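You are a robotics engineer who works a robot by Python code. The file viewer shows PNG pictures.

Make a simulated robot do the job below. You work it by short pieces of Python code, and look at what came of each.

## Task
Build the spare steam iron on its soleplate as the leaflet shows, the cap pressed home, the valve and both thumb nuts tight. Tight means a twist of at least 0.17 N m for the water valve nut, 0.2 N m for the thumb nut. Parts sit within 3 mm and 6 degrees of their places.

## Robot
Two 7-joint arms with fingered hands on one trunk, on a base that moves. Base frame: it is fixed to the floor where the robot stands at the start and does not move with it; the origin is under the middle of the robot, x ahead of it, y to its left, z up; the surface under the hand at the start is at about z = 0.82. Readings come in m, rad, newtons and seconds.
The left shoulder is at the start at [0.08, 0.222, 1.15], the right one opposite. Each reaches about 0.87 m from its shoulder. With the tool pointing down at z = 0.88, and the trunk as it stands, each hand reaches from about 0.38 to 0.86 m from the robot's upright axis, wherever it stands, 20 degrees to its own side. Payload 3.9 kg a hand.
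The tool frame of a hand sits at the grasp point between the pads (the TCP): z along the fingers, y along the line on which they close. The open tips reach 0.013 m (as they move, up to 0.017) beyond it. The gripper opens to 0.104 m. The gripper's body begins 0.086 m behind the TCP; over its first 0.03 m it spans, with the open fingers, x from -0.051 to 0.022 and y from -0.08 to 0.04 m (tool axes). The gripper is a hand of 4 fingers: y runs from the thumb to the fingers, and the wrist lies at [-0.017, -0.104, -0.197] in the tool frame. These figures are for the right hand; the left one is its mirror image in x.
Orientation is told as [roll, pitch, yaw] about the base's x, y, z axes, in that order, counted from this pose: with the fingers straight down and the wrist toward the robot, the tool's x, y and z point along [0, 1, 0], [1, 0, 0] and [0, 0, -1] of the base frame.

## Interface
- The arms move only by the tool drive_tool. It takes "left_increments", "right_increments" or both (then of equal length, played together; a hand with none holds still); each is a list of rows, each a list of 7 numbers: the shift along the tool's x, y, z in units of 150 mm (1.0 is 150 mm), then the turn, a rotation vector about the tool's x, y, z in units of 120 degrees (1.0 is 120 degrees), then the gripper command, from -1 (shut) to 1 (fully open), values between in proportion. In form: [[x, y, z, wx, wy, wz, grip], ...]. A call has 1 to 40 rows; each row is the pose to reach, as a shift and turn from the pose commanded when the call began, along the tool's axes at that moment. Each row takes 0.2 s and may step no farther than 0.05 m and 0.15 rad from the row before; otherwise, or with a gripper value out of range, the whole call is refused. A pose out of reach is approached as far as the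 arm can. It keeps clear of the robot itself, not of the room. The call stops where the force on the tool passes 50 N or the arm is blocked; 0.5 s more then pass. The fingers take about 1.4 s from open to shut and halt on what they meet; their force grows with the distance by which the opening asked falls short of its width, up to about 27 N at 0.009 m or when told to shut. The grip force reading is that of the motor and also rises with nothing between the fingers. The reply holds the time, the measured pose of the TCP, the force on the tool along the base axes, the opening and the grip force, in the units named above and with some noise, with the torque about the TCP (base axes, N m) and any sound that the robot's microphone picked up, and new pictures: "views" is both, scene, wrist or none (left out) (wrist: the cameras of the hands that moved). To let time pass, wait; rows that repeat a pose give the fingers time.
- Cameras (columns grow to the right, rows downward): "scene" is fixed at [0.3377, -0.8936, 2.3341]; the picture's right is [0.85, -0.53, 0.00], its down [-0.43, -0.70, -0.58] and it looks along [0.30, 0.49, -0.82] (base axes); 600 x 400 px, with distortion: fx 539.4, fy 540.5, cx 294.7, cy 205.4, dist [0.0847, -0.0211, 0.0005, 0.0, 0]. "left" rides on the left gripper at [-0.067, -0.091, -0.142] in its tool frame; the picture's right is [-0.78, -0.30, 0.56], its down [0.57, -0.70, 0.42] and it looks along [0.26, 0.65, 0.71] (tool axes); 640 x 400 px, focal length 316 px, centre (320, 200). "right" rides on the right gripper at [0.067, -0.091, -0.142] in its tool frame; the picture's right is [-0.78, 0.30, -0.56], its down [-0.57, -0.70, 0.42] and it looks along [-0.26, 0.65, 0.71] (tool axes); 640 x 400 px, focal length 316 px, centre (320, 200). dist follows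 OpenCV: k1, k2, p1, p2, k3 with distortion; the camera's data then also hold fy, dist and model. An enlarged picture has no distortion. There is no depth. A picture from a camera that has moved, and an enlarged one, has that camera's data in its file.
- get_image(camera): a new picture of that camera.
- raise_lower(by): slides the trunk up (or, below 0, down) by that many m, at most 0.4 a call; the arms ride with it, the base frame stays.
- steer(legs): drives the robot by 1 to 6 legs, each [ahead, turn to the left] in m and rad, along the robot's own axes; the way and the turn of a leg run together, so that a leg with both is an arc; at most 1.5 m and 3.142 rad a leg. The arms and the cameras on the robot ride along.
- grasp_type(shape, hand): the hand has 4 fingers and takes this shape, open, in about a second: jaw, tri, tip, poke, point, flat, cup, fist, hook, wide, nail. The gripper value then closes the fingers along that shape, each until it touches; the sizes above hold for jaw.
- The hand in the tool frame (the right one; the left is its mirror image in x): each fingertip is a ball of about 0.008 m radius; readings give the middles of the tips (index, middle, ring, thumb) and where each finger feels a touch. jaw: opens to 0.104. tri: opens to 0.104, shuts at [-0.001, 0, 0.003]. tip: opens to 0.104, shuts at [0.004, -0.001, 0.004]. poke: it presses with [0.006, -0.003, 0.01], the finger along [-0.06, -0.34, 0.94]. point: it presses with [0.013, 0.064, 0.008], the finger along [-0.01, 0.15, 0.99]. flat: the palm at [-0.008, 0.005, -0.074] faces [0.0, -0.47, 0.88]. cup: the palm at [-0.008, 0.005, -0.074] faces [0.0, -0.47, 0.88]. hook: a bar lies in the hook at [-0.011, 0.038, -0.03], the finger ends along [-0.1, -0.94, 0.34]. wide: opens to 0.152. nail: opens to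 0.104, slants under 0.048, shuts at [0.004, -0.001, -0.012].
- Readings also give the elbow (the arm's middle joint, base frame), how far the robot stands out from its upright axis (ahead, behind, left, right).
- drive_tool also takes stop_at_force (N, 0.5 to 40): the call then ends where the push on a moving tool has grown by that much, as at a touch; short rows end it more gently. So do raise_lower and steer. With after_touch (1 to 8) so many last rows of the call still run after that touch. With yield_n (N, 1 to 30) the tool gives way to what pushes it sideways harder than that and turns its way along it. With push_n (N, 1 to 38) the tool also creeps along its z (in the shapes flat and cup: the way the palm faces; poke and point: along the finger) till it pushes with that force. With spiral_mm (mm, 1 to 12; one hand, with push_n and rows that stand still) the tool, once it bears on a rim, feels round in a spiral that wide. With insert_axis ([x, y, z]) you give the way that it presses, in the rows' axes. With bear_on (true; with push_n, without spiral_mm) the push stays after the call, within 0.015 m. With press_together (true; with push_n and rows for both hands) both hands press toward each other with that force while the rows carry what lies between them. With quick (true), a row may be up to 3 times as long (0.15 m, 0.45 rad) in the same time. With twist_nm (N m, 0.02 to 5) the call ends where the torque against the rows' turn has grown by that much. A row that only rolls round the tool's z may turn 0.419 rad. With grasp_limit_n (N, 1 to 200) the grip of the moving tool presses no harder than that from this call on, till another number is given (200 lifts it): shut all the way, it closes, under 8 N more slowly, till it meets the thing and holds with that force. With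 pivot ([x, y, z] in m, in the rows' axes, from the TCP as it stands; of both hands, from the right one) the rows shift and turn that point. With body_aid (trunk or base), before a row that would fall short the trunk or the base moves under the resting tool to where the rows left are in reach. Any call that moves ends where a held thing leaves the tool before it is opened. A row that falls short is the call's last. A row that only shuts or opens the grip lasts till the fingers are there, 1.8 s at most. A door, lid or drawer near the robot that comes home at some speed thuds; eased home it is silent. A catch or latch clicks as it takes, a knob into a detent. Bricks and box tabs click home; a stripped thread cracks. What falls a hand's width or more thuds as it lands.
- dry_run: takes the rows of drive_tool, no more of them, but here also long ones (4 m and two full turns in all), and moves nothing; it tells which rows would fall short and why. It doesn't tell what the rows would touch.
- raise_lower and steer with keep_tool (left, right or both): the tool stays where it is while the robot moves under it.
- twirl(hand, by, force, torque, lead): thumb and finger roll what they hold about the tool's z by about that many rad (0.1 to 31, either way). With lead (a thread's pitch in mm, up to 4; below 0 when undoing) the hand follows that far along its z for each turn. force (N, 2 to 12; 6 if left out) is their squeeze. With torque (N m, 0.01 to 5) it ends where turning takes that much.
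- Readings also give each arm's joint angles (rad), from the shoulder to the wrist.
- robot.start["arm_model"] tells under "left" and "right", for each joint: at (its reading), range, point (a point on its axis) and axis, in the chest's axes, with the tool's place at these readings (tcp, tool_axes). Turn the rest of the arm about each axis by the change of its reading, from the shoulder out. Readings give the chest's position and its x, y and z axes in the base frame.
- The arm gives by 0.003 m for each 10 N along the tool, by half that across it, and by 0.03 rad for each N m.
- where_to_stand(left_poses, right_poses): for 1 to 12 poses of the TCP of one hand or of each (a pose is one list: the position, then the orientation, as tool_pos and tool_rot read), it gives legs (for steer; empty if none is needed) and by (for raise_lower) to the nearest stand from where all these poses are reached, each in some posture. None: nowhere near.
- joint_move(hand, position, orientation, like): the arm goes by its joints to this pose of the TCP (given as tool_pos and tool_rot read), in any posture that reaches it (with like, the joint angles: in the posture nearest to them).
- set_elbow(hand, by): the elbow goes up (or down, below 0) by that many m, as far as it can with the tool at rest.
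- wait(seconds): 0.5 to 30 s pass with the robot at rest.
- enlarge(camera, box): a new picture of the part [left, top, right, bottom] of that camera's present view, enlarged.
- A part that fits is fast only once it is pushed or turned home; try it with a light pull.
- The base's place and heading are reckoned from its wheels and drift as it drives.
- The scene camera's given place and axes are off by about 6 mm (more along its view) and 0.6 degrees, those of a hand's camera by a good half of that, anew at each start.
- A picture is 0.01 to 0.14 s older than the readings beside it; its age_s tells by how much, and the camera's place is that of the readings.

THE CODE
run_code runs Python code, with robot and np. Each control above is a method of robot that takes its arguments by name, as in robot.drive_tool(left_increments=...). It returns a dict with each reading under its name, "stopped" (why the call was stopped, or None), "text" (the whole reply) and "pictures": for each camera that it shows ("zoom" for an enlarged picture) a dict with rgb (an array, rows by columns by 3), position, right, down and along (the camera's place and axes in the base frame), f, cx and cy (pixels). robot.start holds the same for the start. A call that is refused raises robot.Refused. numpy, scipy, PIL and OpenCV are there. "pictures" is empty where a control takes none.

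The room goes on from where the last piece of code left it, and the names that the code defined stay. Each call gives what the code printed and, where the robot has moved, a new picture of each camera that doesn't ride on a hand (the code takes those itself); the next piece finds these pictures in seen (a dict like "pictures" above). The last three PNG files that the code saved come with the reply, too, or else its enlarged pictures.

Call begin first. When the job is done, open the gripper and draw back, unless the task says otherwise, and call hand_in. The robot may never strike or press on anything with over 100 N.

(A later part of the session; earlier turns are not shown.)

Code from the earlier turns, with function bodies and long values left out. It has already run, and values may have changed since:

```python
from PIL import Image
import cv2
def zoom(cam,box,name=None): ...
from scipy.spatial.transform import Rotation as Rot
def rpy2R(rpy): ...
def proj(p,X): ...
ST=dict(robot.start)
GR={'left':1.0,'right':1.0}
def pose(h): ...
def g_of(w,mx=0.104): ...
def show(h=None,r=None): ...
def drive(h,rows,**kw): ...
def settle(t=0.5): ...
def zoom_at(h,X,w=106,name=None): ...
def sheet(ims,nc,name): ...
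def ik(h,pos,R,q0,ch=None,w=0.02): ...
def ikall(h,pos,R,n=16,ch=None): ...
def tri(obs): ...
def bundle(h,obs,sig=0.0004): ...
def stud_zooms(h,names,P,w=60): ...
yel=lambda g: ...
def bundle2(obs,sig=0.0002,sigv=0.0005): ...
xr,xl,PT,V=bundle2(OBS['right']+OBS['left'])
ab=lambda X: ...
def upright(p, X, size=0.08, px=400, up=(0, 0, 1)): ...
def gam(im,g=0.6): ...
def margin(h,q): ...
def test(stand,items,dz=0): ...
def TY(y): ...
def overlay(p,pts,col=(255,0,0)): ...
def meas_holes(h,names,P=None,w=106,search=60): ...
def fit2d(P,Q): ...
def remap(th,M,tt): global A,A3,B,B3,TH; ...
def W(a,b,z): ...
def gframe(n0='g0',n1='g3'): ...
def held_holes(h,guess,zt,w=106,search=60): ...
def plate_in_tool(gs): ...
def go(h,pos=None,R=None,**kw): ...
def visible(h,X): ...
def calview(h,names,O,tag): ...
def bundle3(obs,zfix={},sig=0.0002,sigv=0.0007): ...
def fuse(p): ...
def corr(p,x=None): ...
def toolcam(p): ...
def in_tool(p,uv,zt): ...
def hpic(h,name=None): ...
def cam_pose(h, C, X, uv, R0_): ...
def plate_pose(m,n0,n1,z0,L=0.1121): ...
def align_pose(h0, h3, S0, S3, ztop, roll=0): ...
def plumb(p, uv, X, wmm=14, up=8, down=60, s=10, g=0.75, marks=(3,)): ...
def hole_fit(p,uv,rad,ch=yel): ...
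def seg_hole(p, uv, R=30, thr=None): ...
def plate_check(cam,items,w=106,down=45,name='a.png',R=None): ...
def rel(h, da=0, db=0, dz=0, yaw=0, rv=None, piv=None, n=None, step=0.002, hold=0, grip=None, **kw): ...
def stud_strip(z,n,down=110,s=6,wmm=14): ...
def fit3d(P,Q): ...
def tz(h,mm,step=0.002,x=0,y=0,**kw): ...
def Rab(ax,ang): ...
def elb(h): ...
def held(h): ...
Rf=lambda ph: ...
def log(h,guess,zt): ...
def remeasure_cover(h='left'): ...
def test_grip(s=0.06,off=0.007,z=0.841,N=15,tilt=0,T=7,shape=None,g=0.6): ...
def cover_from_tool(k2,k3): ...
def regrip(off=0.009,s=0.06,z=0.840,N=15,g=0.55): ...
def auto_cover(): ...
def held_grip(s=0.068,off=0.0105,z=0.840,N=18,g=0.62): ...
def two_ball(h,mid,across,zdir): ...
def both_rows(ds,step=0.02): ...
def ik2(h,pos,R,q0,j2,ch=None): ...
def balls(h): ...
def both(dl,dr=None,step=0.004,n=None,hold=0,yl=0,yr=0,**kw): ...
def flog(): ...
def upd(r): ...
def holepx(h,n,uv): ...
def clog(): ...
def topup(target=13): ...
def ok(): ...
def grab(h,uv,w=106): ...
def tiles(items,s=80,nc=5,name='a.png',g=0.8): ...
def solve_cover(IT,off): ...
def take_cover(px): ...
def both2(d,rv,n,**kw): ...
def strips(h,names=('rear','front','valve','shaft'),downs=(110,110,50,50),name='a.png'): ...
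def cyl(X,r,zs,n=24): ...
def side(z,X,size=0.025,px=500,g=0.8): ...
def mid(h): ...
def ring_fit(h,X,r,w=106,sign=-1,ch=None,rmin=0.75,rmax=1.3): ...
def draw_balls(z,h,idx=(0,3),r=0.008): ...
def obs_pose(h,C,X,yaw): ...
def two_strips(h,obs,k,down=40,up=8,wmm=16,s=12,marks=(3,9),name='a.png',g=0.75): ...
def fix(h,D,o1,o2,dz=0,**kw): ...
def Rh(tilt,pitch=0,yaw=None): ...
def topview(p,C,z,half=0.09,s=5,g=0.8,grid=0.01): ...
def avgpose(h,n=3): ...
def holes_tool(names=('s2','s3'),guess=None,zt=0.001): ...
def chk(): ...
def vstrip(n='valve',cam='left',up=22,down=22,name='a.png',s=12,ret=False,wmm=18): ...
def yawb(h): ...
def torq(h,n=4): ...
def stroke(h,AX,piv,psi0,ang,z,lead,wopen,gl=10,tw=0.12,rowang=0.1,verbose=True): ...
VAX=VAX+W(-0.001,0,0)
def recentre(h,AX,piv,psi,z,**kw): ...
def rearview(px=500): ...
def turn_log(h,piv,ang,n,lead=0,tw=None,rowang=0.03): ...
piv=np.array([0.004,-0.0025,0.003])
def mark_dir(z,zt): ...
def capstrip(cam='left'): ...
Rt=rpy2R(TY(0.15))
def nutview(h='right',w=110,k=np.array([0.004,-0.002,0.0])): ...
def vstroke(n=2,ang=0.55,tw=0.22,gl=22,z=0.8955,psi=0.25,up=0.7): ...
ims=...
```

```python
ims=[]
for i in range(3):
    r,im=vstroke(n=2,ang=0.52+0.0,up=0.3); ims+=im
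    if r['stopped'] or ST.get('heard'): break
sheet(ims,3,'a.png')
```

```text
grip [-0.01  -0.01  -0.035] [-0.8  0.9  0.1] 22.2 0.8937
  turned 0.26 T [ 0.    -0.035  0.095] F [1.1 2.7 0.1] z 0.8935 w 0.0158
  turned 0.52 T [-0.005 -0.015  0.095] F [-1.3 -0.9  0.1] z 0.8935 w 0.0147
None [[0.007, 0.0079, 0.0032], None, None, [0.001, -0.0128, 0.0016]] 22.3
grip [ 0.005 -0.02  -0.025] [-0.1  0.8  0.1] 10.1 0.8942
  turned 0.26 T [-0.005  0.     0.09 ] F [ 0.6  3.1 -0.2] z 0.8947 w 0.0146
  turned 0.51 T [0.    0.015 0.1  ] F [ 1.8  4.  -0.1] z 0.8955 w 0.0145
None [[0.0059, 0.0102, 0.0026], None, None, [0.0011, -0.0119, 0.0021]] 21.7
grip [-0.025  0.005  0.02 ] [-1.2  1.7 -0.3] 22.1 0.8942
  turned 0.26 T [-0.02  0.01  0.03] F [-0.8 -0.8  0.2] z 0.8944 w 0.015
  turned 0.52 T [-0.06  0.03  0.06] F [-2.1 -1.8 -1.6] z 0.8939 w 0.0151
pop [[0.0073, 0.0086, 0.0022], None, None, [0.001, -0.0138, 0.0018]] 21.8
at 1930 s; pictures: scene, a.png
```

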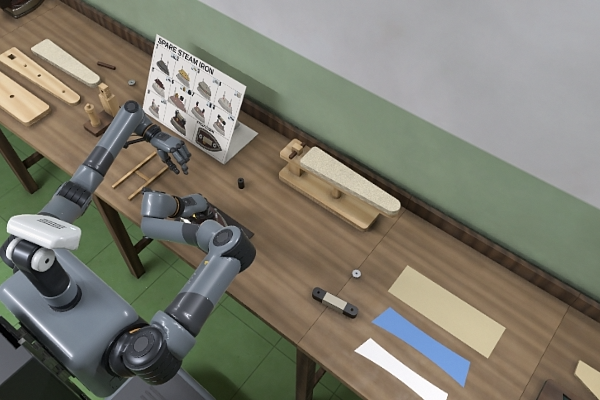

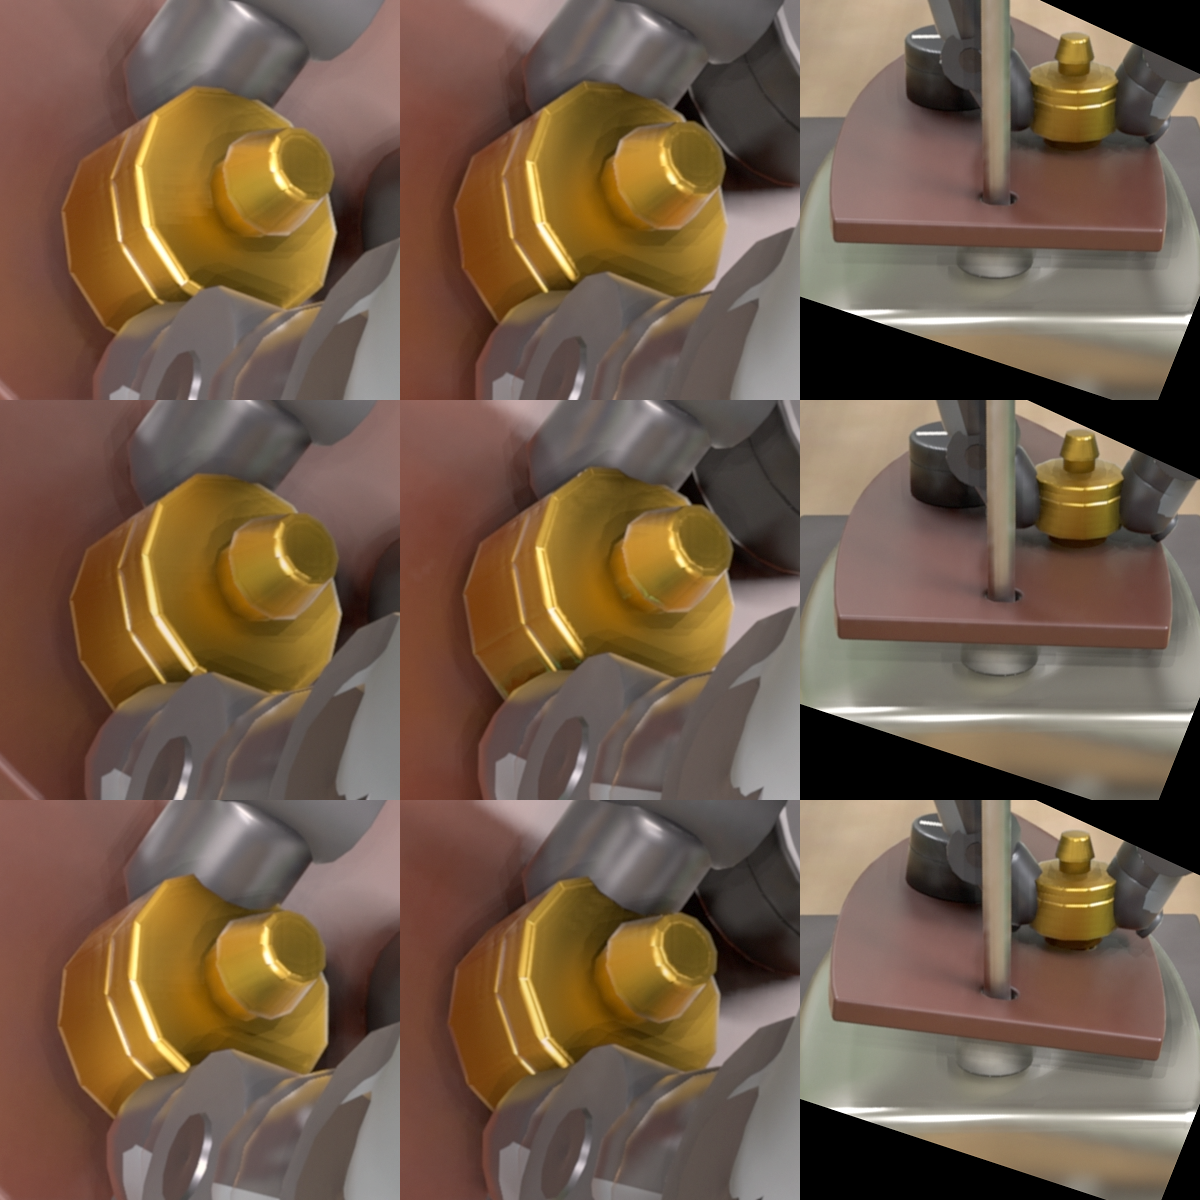

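```python
ST.pop('heard',None); ims=[]
def unstroke(ang=0.55,z=0.896):
    drive('right',[[0,0,0,0,0,0,g_of(0.031)]]*2); rel('right',0,0,1.0); recentre('right',VAX,piv,0.25-ang,z+0.0005)
    drive('right',[[0,0,0,0,0,0,-1]]*2,grasp_limit_n=14); rel('right',0,0,0,yaw=ang,piv=piv,n=8); print(ST['right_torque'],pose('right')[0][2],ST.get('heard'))
for i in range(5): unstroke(); ims.append(rearview(400))
drive('right',[[0,0,0,0,0,0,g_of(0.031)]]*2); settle(); ims.append(rearview(400)); sheet(ims,3,'a.png')
SPH=np.array([[0.008,0.013,0.004,.008],[0.009,0.028,-0.012,.010],[0.010,0.038,-0.040,.011],[0.012,0.036,-0.065,.012],[0.012,0.030,-0.092,.014],
 [-0.011,0.03,-0.06,.013],[-0.03,0.025,-0.065,.013],[-0.03,-0.005,-0.06,.010],[-0.011,-0.003,-0.055,.010],[0,-0.018,0.002,.009],[0,-0.028,-0.02,.011],[0,-0.035,-0.05,.015],[0,-0.04,-0.08,.022],
 [-0.014,0.0,-0.118,.036],[-0.014,-0.045,-0.14,.040],[-0.016,-0.075,-0.168,.042],[-0.017,-0.104,-0.197,.05],[0.067,-0.091,-0.142,.025],[0.035,-0.09,-0.16,.015]])
POKE=np.array([[0.006,-0.003,0.002,.008],[0.007,0.004,-0.018,.010],[0.009,0.014,-0.045,.011],[0.011,0.022,-0.068,.012],[0.012,0.028,-0.092,.014],
 [-0.011,0.03,-0.06,.013],[-0.03,0.025,-0.065,.013],[-0.03,-0.005,-0.06,.010],[-0.011,-0.003,-0.055,.010],[0,-0.025,-0.03,.012],[0,-0.035,-0.05,.015],[0,-0.04,-0.08,.022]]+SPH[13:].tolist())
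def spheres(h,t,R,S=SPH):
    P=S[:,:3]*([-1,1,1] if h=='left' else 1); return np.c_[t+P@R.T,S[:,3]]
def clear(S1,S2): return (np.linalg.norm(S1[:,None,:3]-S2[None,:,:3],axis=2)-S1[:,None,3]-S2[None,:,3]).min()
STUD=np.array([[*PT[n][:2],z,0.003] for n in ['rear','front'] for z in np.arange(0.88,0.958,0.004)])
RS=np.concatenate([spheres('right',np.r_[(VAX-rpy2R(TY(p))@piv)[:2],0.895],rpy2R(TY(p))) for p in [-0.3,0,0.25]])
Pp=np.r_[(PT['rear']+W(0.026,0.002,0))[:2],0.8805]; res=[]
ql=np.array(ST['left_joint angles'])
for psi in [-0.9,-1.2,-1.5,-1.8]:
  for la in [0.2,0.35,0.5]:
    for lb in [0.0,0.2,0.4,0.55]:
        R=Rot.from_rotvec(la*B3-lb*A3).as_matrix()@rpy2R(TY(psi)); t=Pp+[0,0,0.008]-R@np.array([-0.006,-0.003,0.002]); S=spheres('left',t,R,POKE)
        q,e1,e2=ik('left',t,R,ql); fd=R@np.array([0.06,-0.34,0.94])
        res.append((round(clear(S,RS),3),round(clear(S,STUD),3),psi,la,lb,round(e1,3),round(margin('left',q).min(),2),round(np.arccos(-fd[2]),2)))
for x in sorted(res,reverse=True)[:24]: print(x)
```

```text
[0.03, 0.01, -0.02] 0.8971 None
[-0.03, -0.03, -0.01] 0.8968 None
[0.01, -0.02, -0.01] 0.8972 None
[-0.04, -0.03, -0.02] 0.8938 None
[-0.06, -0.02, -0.01] 0.8949 None
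(np.float64(0.018), np.float64(0.015), -0.9, 0.5, 0.55, np.float64(0.0), np.float64(0.65), np.float64(0.69))
(np.float64(0.018), np.float64(0.015), -0.9, 0.5, 0.4, np.float64(0.0), np.float64(0.69), np.float64(0.66))
(np.float64(0.018), np.float64(0.015), -0.9, 0.5, 0.2, np.float64(0.0), np.float64(0.66), np.float64(0.67))
(np.float64(0.018), np.float64(0.015), -0.9, 0.35, 0.55, np.float64(0.0), np.float64(0.75), np.float64(0.56))
(np.float64(0.018), np.float64(0.015), -0.9, 0.35, 0.4, np.float64(0.0), np.float64(0.78), np.float64(0.51))
(np.float64(0.018), np.float64(0.015), -0.9, 0.2, 0.55, np.float64(0.0), np.float64(0.83), np.float64(0.43))
(np.float64(0.018), np.float64(0.015), -1.2, 0.5, 0.55, np.float64(0.0), np.float64(0.5), np.float64(0.59))
(np.float64(0.018), np.float64(0.015), -1.2, 0.5, 0.4, np.float64(0.0), np.float64(0.54), np.float64(0.56))
(np.float64(0.018), np.float64(0.015), -1.2, 0.35, 0.55, np.float64(0.0), np.float64(0.59), np.float64(0.45))
(np.float64(0.018), np.float64(0.015), -1.5, 0.5, 0.55, np.float64(0.0), np.float64(0.32), np.float64(0.49))
(np.float64(0.018), np.float64(0.015), -1.8, 0.5, 0.55, np.float64(0.0), np.float64(0.08), np.float64(0.42))
(np.float64(0.017), np.float64(0.015), -1.5, 0.35, 0.55, np.float64(0.0), np.float64(0.42), np.float64(0.36))
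(np.float64(0.016), np.float64(0.015), -0.9, 0.5, 0.0, np.float64(0.0), np.float64(0.62), np.float64(0.73))
(np.float64(0.016), np.float64(0.015), -1.2, 0.2, 0.55, np.float64(0.0), np.float64(0.68), np.float64(0.33))
(np.float64(0.016), np.float64(0.015), -1.5, 0.5, 0.4, np.float64(0.0), np.float64(0.36), np.float64(0.45))
(np.float64(0.016), np.float64(0.015), -1.8, 0.35, 0.55, np.float64(0.0), np.float64(0.24), np.float64(0.3))
(np.float64(0.015), np.float64(0.015), -1.2, 0.5, 0.2, np.float64(0.0), np.float64(0.54), np.float64(0.57))
(np.float64(0.015), np.float64(0.015), -1.2, 0.35, 0.4, np.float64(0.0), np.float64(0.64), np.float64(0.41))
(np.float64(0.014), np.float64(0.015), -0.9, 0.35, 0.2, np.float64(0.0), np.float64(0.74), np.float64(0.52))
(np.float64(0.014), np.float64(0.015), -1.5, 0.2, 0.55, np.float64(0.0), np.float64(0.52), np.float64(0.25))
(np.float64(0.014), np.float64(0.015), -1.8, 0.5, 0.4, np.float64(0.0), np.float64(0.15), np.float64(0.36))
(np.float64(0.013), np.float64(0.015), -1.8, 0.2, 0.55, np.float64(0.0), np.float64(0.36), np.float64(0.23))
(np.float64(0.012), np.float64(0.015), -1.2, 0.5, 0.0, np.float64(0.0), np.float64(0.53), np.float64(0.66))
(np.float64(0.011), np.float64(0.015), -0.9, 0.35, 0.0, np.float64(0.0), np.float64(0.71), np.float64(0.6))
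at 1968 s; pictures: scene, a.png
```

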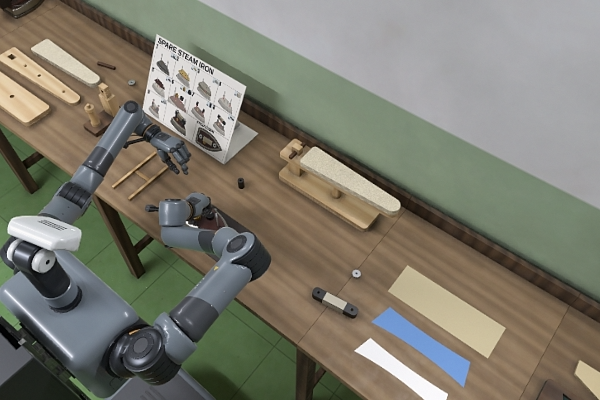

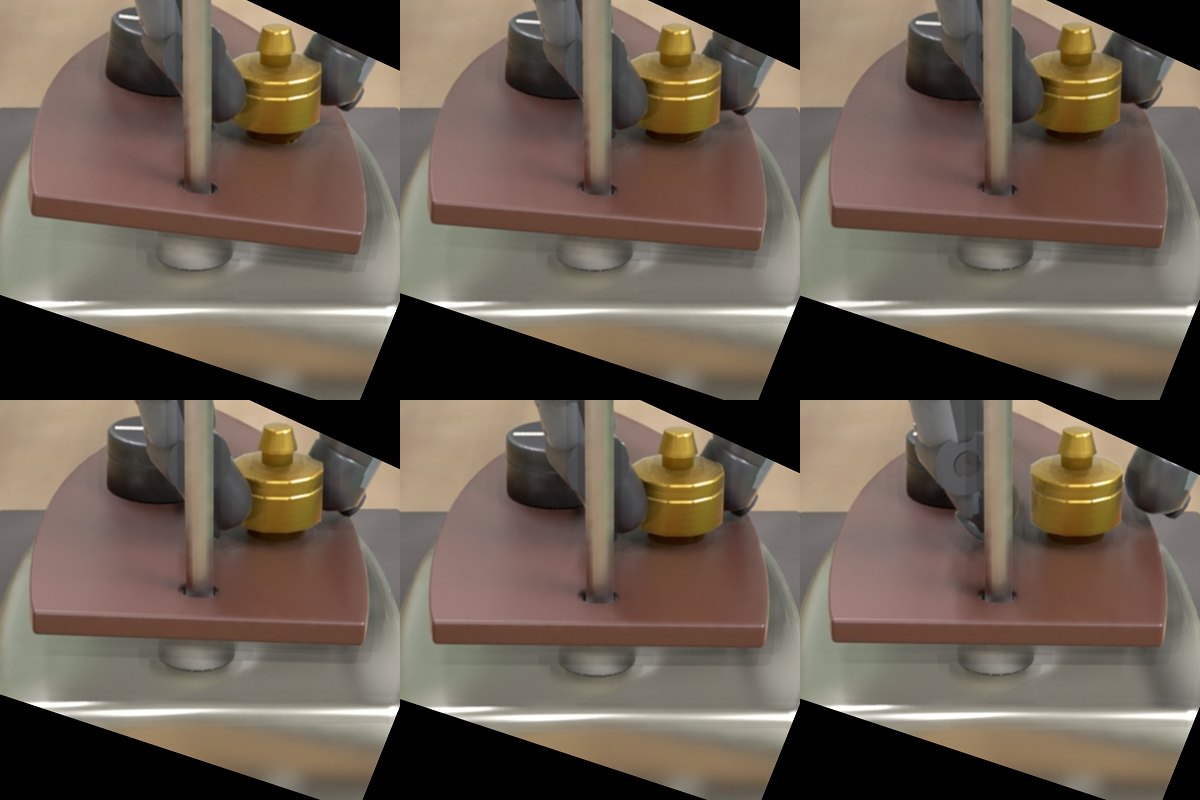

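```python
rel('left',0,20,50,step=0.012); upd(robot.grasp_type(shape='poke',hand='left')); GR['left']=1.0; print(ST['left_fingertips'],ST['left_grip_width'])
Rk=Rot.from_rotvec(0.27*B3-0.52*A3).as_matrix()@rpy2R(TY(-1.25)); kt=np.array(ST['left_fingertips'][0])
tk=Pp+[0,0,0.008]-Rk@kt
go('left',tk+W(0.02,0.03,0.04),Rk,step=0.015,stop_at_force=4); go('left',tk+[0,0,0.012],Rk,step=0.006,stop_at_force=3); settle(); show('left'); print(ST['left_fingertips'])
hpic('left','a.png'); hpic('right','b.png');
```

```text
[[-0.0057, -0.0057, 0.0012], [0.0118, -0.0031, -0.041], [0.0296, -0.0071, -0.0504], [-0.0174, 0.0023, -0.0336]] 0.0
left t 1978.6 pos [0.6305 0.1268 0.9027] rot [-0.442 -0.395 -0.809] F [-0.2, -0.8, -0.5] T [-0.02, 0.0, 0.0] w 0.0 gf 0.1 | stopped: None
[[-0.0054, -0.0098, -0.0013], [0.0109, -0.003, -0.0455], [0.0297, -0.0068, -0.0534], [-0.0183, 0.0009, -0.0335]]
at 1979 s; pictures: scene, a.png, b.png
```

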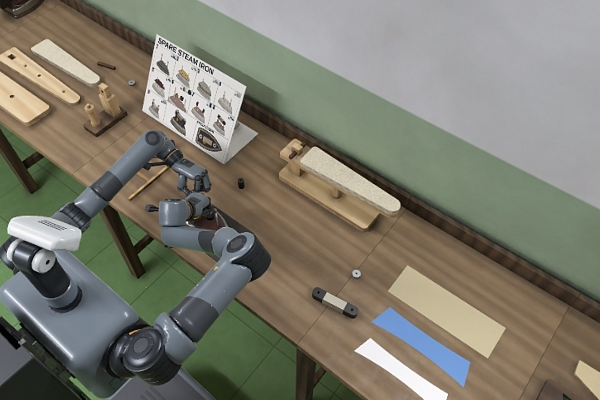

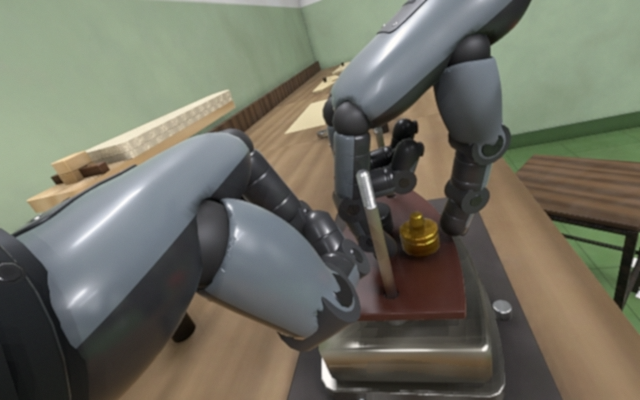

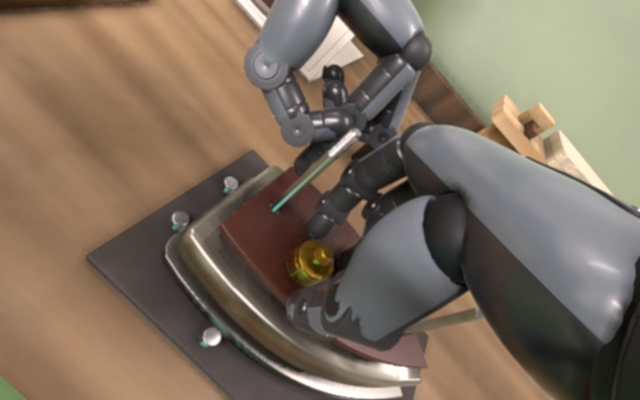

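```python
settle(1); kt=np.array(ST['left_fingertips'][0]); t,R=pose('left'); print(kt,ab(t+R@kt-PT['rear']),(t+R@kt)[2])
d=ab(Pp+W(0,-0.001,0)-(t+R@kt))*1000; rel('left',d[0],d[1],-6)
r=rel('left',0,0,-14,step=0.001,stop_at_force=3); show('left')
for i in range(8):
    settle(); F=ST['left_mean force']; t,R=pose('left'); tip=t+R@np.array(ST['left_fingertips'][0]); print(F,ab(tip-PT['rear']),tip[2],ST['left_fingertips'][0])
    if F[2]>16: break
    rel('left',0,0,-min(2.0,max(0.5,(18-F[2])/4)))
hpic('left','a.png'); zoom_at('right',Pp,w=200,name='b.png');
```

```text
[-0.0054 -0.0098 -0.0013] [0.0252 0.0069] 0.9020454371137474
STOPPED: stopped in row 10 (left hand): the force on the tool changed by as much as was asked; the commanded pose now lies on the
left t 1983.3 pos [0.6314 0.1214 0.8893] rot [-0.442 -0.395 -0.809] F [-0.2, 1.0, -0.6] T [-0.01, 0.01, 0.01] w 0.0 gf 0.1 | stopped: stopped in row 10 (left hand): the force on the tool changed by as much as was asked; the commanded pose now lies on the row's line, as far along as the tool got
[0.07, 0.4, 0.07] [ 0.0261 -0.0109] 0.8893882037426065 [-0.0073, 0.0005, 0.0031]
[0.07, -0.27, 1.59] [ 0.0266 -0.0091] 0.888996843207272 [-0.0067, 0.0004, 0.0024]
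[0.37, -0.94, 5.21] [ 0.0274 -0.01  ] 0.8885433136115236 [-0.0067, -0.0001, 0.0026]
[-0.57, 1.59, 8.49] [ 0.0263 -0.0095] 0.8874760278671419 [-0.0069, 0.0018, 0.0039]
[2.27, -1.96, 12.87] [ 0.0256 -0.0111] 0.88902301866205 [-0.007, -0.0016, 0.0023]
[1.88, -2.07, 15.25] [ 0.0256 -0.0091] 0.8886857943572841 [-0.0067, -0.0001, 0.0029]
[1.93, -4.27, 17.05] [ 0.0272 -0.0093] 0.8879709684143705 [-0.0051, -0.0022, 0.0026]
at 1991 s; pictures: scene, a.png, b.png
```

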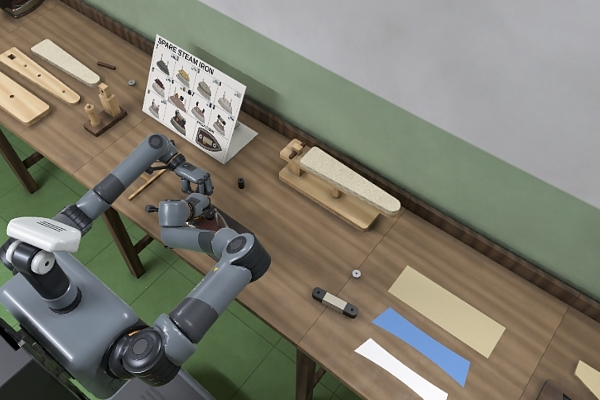

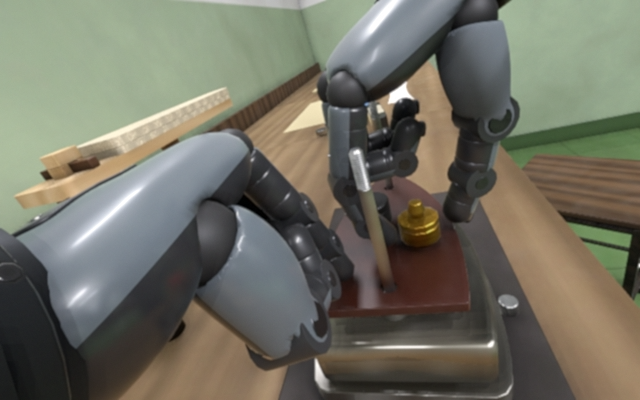

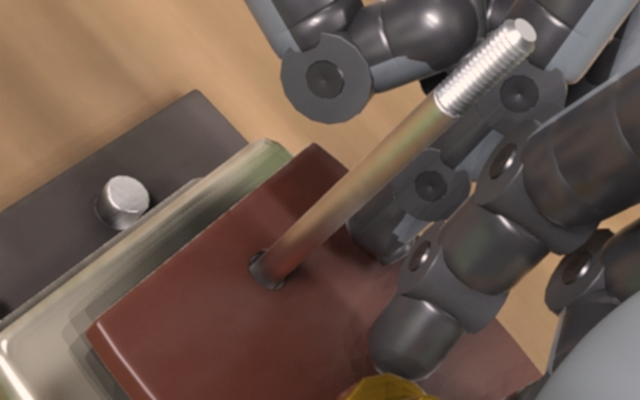

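```python
print(ST['right_mean force'],ST.get('right_touch'),ST.get('left_touch'))
def rearview(px=400):
    z=zoom_at('left',PT['rear']-[0,0,0.078],w=220); return gam(upright(z,PT['rear']-[0,0,0.078],size=0.045,px=px)['rgb'],0.8)
TOT=0
def vstroke(n=2,ang=0.45,tw=0.22,gl=22,z=0.895,psi=0.15,up=0.3):
    global TOT
    drive('right',[[0,0,0,0,0,0,g_of(0.030)]]*2); rel('right',0,0,1.0); recentre('right',VAX,piv,psi,z+0.0005); t=avgpose('right',2); rel('right',0,0,(z-t[2])*1000)
    drive('right',[[0,0,0,0,0,0,-1]]*3,grasp_limit_n=gl); T,F=torq('right',2); print('grip',np.round(T,3),np.round(F,1),ST['right_finger_force'],pose('right')[0][2],'left',ST['left_mean force']); a=nutview(); y0=yawb('right')
    r=turn_log('right',piv,ang,n,lead=-up*2*np.pi/ang,tw=tw); TOT+=y0-yawb('right'); print('TOT',round(TOT,2),ST.get('heard'),ST['right_finger_force'],'left',ST['left_mean force']); return r,[a,nutview(),rearview(400)]
ims=[]
for i in range(3):
    r,im=vstroke(); ims+=im
    if r['stopped'] or ST.get('heard'): break
sheet(ims,3,'a.png')
```

```text
[-0.57, -0.34, 0.06] None [[-0.0013, -0.0009, 0.0099], None, None, None]
grip [ 0.055  0.055 -0.08 ] [-2.6  4.6  3.5] 21.7 0.897 left [2.28, -4.52, 16.41]
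  turned 0.22 T [-0.05   0.14  -0.035] F [-1.4  8.8  0.3] z 0.8964 w 0.0
  turned 0.44 T [0.06  0.005 0.03 ] F [ 1.2 10.3 -1.3] z 0.896 w 0.0
TOT 0.44 None 22.1 left [0.3, -5.01, 18.85]
grip [-0.025  0.08  -0.04 ] [-2.   0.5  4.8] 7.4 0.8985 left [2.46, -2.56, 16.05]
  turned 0.22 T [ 0.015  0.04  -0.01 ] F [-0.5  8.4 -1.4] z 0.8956 w 0.0
  turned 0.44 T [ 0.08 -0.04  0.03] F [ 0.5 10.5 -4. ] z 0.8965 w 0.0
TOT 0.89 None 22.2 left [0.16, -4.58, 18.12]
grip [ 0.06   0.02  -0.085] [-1.8  2.9  4.2] 21.9 0.8965 left [1.18, -3.53, 16.2]
  turned 0.22 T [ 0.035 -0.005  0.02 ] F [ 2.2  8.7 -0.3] z 0.8955 w 0.0001
  turned 0.45 T [ 0.095 -0.11   0.045] F [ 4.7  2.5 -1.7] z 0.8942 w 0.0001
TOT 1.34 None 21.9 left [-1.03, -3.71, 17.63]
at 2031 s; pictures: scene, a.png
```

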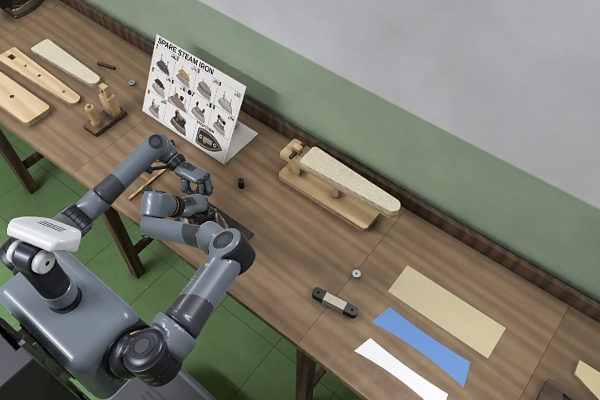

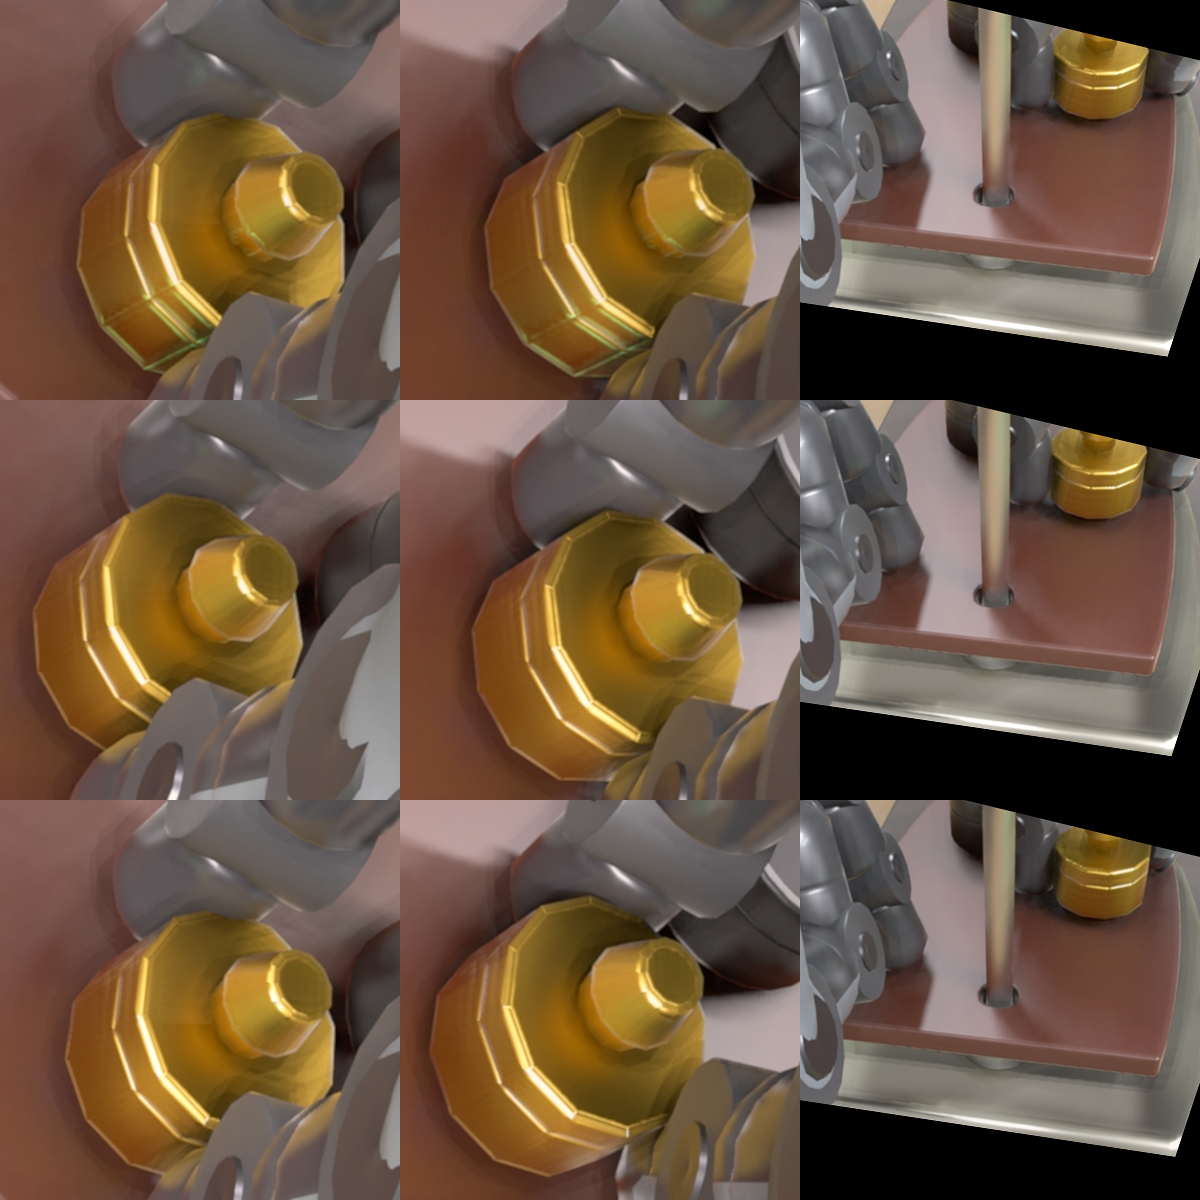

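```python
print(ST['right_shape'],ST['right_fingertips'],ST.get('right_touch'),GR)
drive('right',[[0,0,0,0,0,0,g_of(0.033)]]*3); settle(1); show(); print(ST['right_shape'],ST['right_fingertips'],ST.get('right_touch'),ST['left_fingertips'],ST.get('left_touch'))
t,R=pose('right'); print(ab(t+R@piv-VAX),ab(VAX-PT['valve']),ST['right_joint angles'])
zoom_at('left',PT['valve']+W(0.015,0,0.02),w=260,name='a.png'); zoom_at('right',t,w=220,name='b.png');
```

```text
tip [[0.0081, 0.0114, 0.006], [-0.0119, -0.0021, -0.0575], [-0.0302, -0.0033, -0.0646], [-0.014, -0.0099, 0.0015]] None {'left': 1.0, 'right': -1}
left t 2035.1 pos [0.6323 0.1202 0.8899] rot [-0.442 -0.403 -0.813] F [0.5, -2.5, 16.3] T [-0.08, 0.08, -0.04] w 0.0 gf 0.0 | stopped: None
right t 2035.1 pos [0.5997 0.0706 0.896 ] rot [ 0.006 -0.073  0.047] F [-0.4, 0.6, -0.4] T [0.02, 0.0, 0.0] w 0.0323 gf 0.1 | stopped: None
tip [[0.0091, 0.0237, 0.0041], [-0.0107, -0.0032, -0.045], [-0.0301, -0.0064, -0.0536], [-0.0002, -0.0254, 0.0027]] [None, None, None, [0.0043, -0.0284, 0.013]] [[-0.0058, -0.0051, -0.0001], [0.0109, -0.003, -0.0455], [0.0297, -0.0068, -0.0534], [-0.0059, -0.0039, -0.0392]] [[-0.0022, -0.0041, 0.0093], None, None, None]
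[ 0.0035 -0.0026] [-0.0005  0.0003] [1.663, 0.265, -1.737, 1.714, 0.946, -1.48, 2.213]
at 2035 s; pictures: scene, a.png, b.png
```

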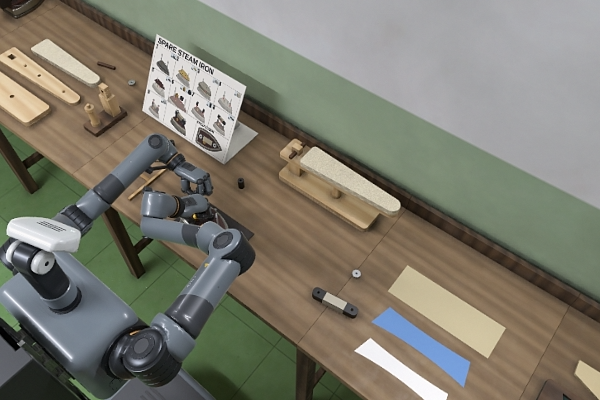

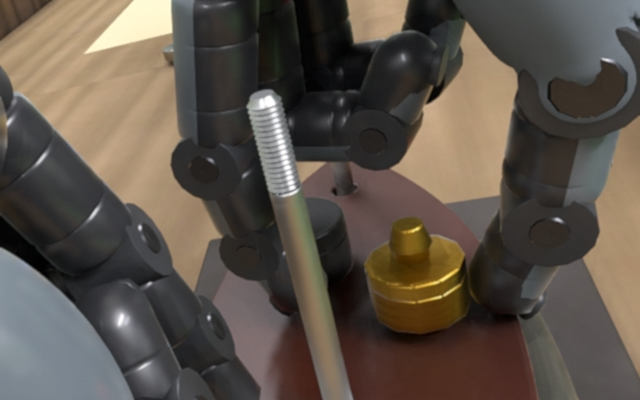

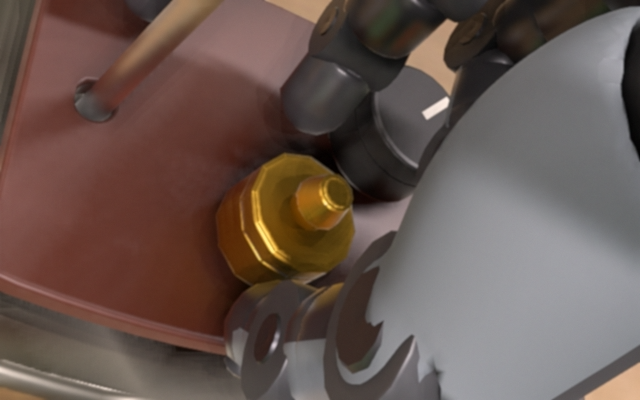

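```python
PITCH=-0.015
def vstroke(n=2,ang=0.45,tw=0.22,gl=22,z=0.8972,psi=0.15,up=0.5):
    global TOT
    drive('right',[[0,0,0,0,0,0,g_of(0.030)]]*2); rel('right',0,0,2.0); recentre('right',VAX,piv,psi,z+0.001); t=avgpose('right',3); R=pose('right')[1]; d=ab(VAX-(t+R@piv))*1000; rel('right',d[0],d[1],(z-t[2])*1000); settle()
    if ST.get('right_touch'): print('touch',ST['right_touch']); rel('right',0,0,1.2)
    drive('right',[[0,0,0,0,0,0,-1]]*3,grasp_limit_n=gl); T,F=torq('right',2); print('grip',np.round(T,3),np.round(F,1),ST['right_finger_force'],ST['right_grip_width'],pose('right')[0][2],'left',ST['left_mean force']); a=nutview(); y0=yawb('right')
    if ST['right_grip_width']<0.011: print('bad grip'); return {'stopped':'bad'},[a,a,a]
    r=turn_log('right',piv,ang,n,lead=-up*2*np.pi/ang,tw=tw); TOT+=y0-yawb('right'); print('TOT',round(TOT,2),ST.get('heard'),ST['right_finger_force'],'left',ST['left_mean force']); return r,[a,nutview(),rearview(400)]
ims=[]
for i in range(3):
    r,im=vstroke(); ims+=im
    if r['stopped'] or ST.get('heard'): break
sheet(ims,3,'a.png')
```

```text
grip [ 0.07  -0.035 -0.065] [-3.1  5.8  2.4] 22.1 0.0002 0.8989 left [1.56, -3.57, 16.13]
bad grip
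at 2043 s; pictures: scene, a.png
```

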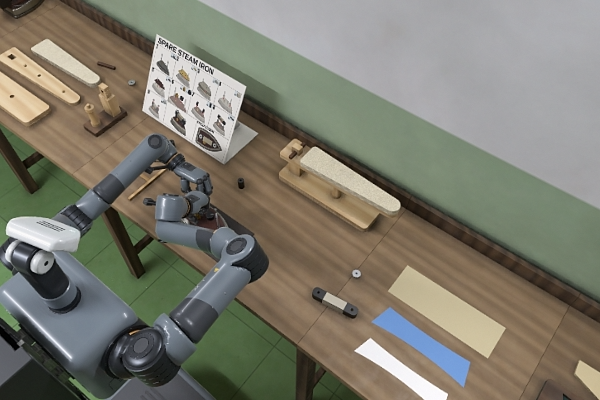

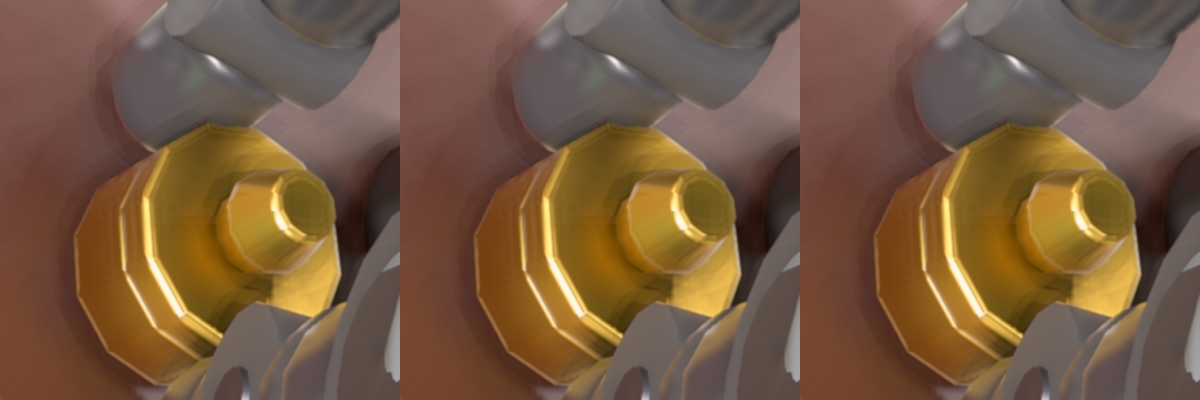

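```python
r=settle(); print(r['text'])
t,R=pose('right'); zoom_at('left',PT['valve']+W(0.005,0,0.015),w=180,name='a.png'); zoom_at('right',t,w=220,name='b.png');
```

```text
time: 2043.8
left_tool_pos: [0.632, 0.1207, 0.8898]
left_tool_rot: [-0.444, -0.406, -0.811]
left_ft_force: [0.1, -2.7, 16.9]
left_mean force: [1.17, -3.31, 16.35]
left_torque: [-0.1, 0.11, 0.02]
left_grip_width: 0.0
left_finger_force: 0.0
left_shape: poke
left_fingertips: [[-0.0056, -0.0054, 0.0011], [0.0109, -0.003, -0.0455], [0.0297, -0.0068, -0.0534], [-0.0059, -0.0039, -0.0392]]
left_touch: [[-0.0025, -0.0033, 0.0091], -, -, -]
left_joint angles: [0.468, 0.564, -0.044, 1.445, 1.689, -1.566, -0.764]
left_elbow: [0.2605, 0.1926, 0.9755]
right_tool_pos: [0.5955, 0.077, 0.8972]
right_tool_rot: [0.007, -0.019, 0.511]
right_ft_force: [-2.2, 7.4, 1.4]
right_mean force: [-3.99, 6.84, 1.75]
right_torque: [0.04, -0.01, -0.06]
right_grip_width: 0.0002
right_finger_force: 22.0
right_shape: tip
right_fingertips: [[0.0086, 0.013, 0.0068], [-0.011, -0.002, -0.0575], [-0.0299, -0.0053, -0.0644], [-0.0109, -0.0194, 0.0042]]
right_joint angles: [1.662, 0.419, -1.763, 1.824, 0.834, -1.148, 1.859]
right_elbow: [0.5852, -0.3078, 1.2159]
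trunk travel left (down, up): [-0.627, 0.313]
robot x, y, heading: [0.1582, -0.222, 0.315]
stands out: [0.637, 0.24, 0.433, 0.295]
chest position: [0.1539, -0.2259, 1.1764]
chest axes: [[0.9493, 0.3144, 0.0021], [-0.3144, 0.9493, -0.0002], [-0.002, -0.0005, 1.0]]
at 2044 s; pictures: scene, a.png, b.png
```

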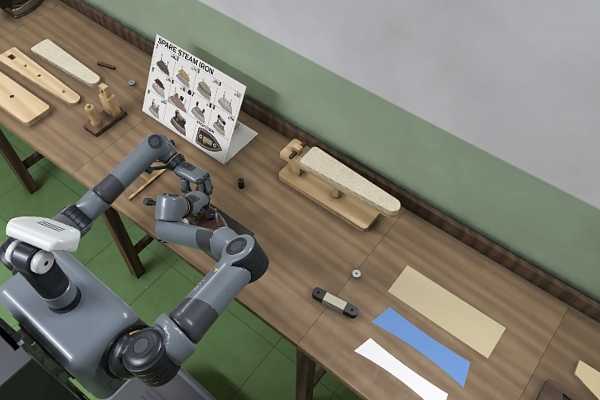

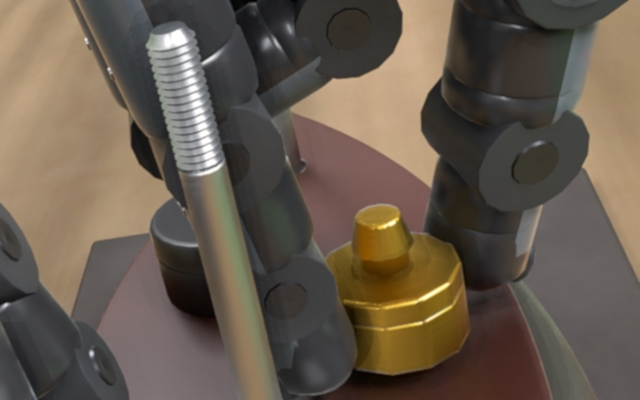

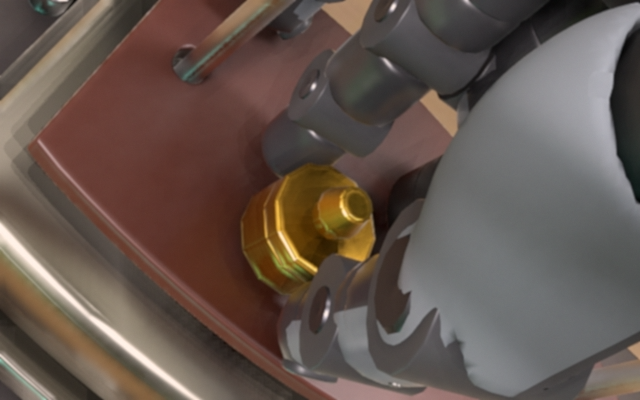

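```python
drive('right',[[0,0,0,0,0,0,g_of(0.034)]]*3); settle(); print(ST['right_fingertips'],ST.get('right_touch'),ST['right_mean force'])
recentre('right',VAX,piv,0.1,0.897); t=avgpose('right',2); print(ab(t+pose('right')[1]@piv-VAX),t[2])
for w in [0.026,0.021,0.017]:
    drive('right',[[0,0,0,0,0,0,g_of(w)]]*3,grasp_limit_n=7); settle(); print(w,ST['right_grip_width'],ST['right_finger_force'],np.array(ST['right_fingertips'])[[0,3]].tolist(),ST.get('right_touch'),ST['right_mean force'])
Image.fromarray(nutview()).save('a.png')
```

```text
[[0.0092, 0.0244, 0.0049], [-0.0107, -0.0033, -0.0458], [-0.0295, -0.0072, -0.0535], [0.0003, -0.0261, 0.0032]] None [0.02, -0.2, 0.28]
[-0.0003 -0.0025] 0.8977
0.026 0.0263 0.1 [[0.009, 0.0199, 0.0038], [-0.0002, -0.0216, 0.0025]] None [-0.06, 0.02, -0.46]
0.021 0.0225 5.6 [[0.0086, 0.0161, 0.0044], [-0.0012, -0.0203, 0.0028]] None [-0.2, -0.96, 0.24]
0.017 0.0172 1.5 [[0.0082, 0.0163, 0.0053], [-0.0012, -0.0203, 0.0028]] None [0.04, -1.42, 0.74]
at 2054 s; pictures: scene, a.png
```

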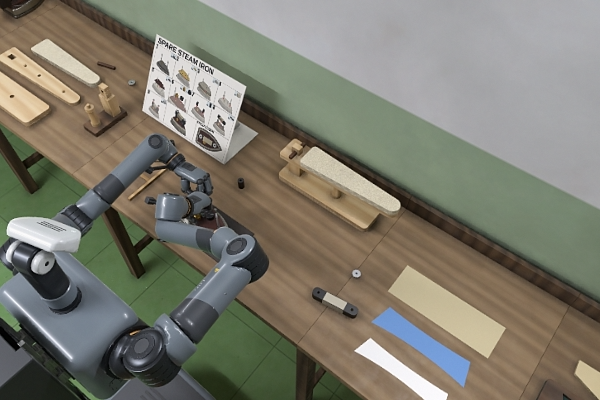

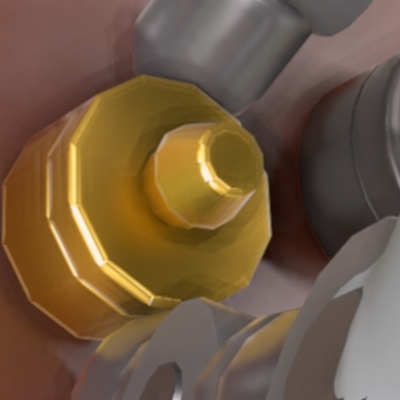

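```python
a=rearview()
drive('right',[[0,0,0,0,0,0,g_of(0.032)]]*3)
for i in range(3):
    rel('left',0,0,3.5,step=0.002); settle(); print(ST['left_mean force'],ST.get('left_touch'),ST.get('heard'))
b=rearview()
rel('right',0,2,0)
for w in [0.021,0.017]:
    drive('right',[[0,0,0,0,0,0,g_of(w)]]*3,grasp_limit_n=7); settle(); print(w,ST['right_grip_width'],ST['right_finger_force'],np.array(ST['right_fingertips'])[[0,3]].tolist(),ST.get('right_touch'),ST['right_mean force'])
sheet([a,b,nutview()],3,'a.png')
```

```text
[1.7, -1.73, 10.95] [[-0.0023, -0.0039, 0.0079], None, None, None] None
[1.21, -1.62, 6.28] [[-0.0024, -0.0049, 0.0083], None, None, None] None
[0.15, 0.0, 1.45] [[-0.0014, -0.0065, 0.0075], None, None, None] None
0.021 0.0199 2.9 [[0.0081, 0.0146, 0.0032], [-0.0003, -0.0196, 0.0031]] [[0.0076, 0.0086, 0.0036], None, None, [0.0017, -0.0139, 0.0027]] [-1.99, -1.76, -0.36]
0.017 0.0187 6.8 [[0.0089, 0.0146, 0.0044], [-0.0018, -0.0204, 0.0031]] [[0.0068, 0.0083, 0.0039], None, None, [0.0012, -0.014, 0.0026]] [-2.67, -1.46, -0.02]
at 2063 s; pictures: scene, a.png
```

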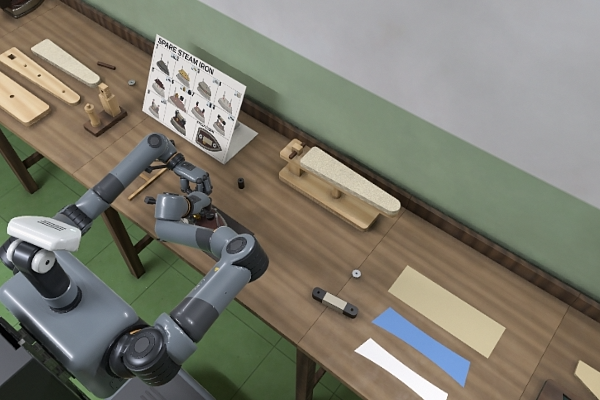

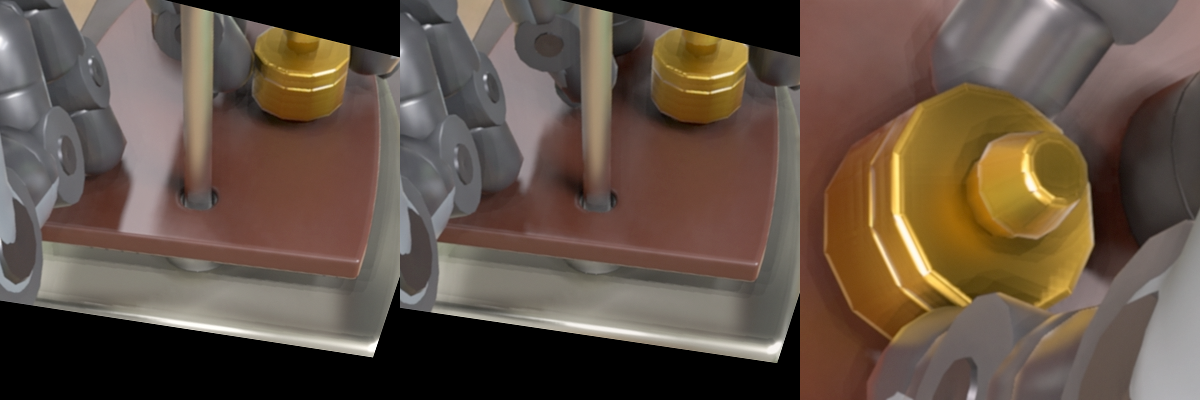

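```python
drive('right',[[0,0,0,0,0,0,g_of(0.032)]]*3); rel('left',0,0,6); settle(); print(ST['left_mean force'],ST.get('left_touch'))
def tilt_view(px=700):
    z=zoom_at('left',PT['rear']+W(0,0.012,-0.08),w=230); q=corr(z); s=px/0.09
    aa=PT['rear']@A3+np.arange(px//2,-px//2,-1)/s; zz=0.905-np.arange(0,px*2//3)/s
    G=aa[None,:,None]*A3+(PT['rear']@B3+0.013)*B3+zz[:,None,None]*np.array([0,0,1.]); UV=proj(q,G).astype(np.float32)
    im=gam(cv2.remap(np.asarray(q['rgb']).astype(np.uint8),UV[...,0],UV[...,1],cv2.INTER_CUBIC),0.7); im[int((0.905-0.8805)*s),::4]=[0,255,255]; return im
Image.fromarray(tilt_view()).save('a.png'); zoom_at('right',PT['valve'],w=260,name='b.png');
```

```text
[-0.53, 0.22, 0.11] None
at 2067 s; pictures: scene, a.png, b.png
```

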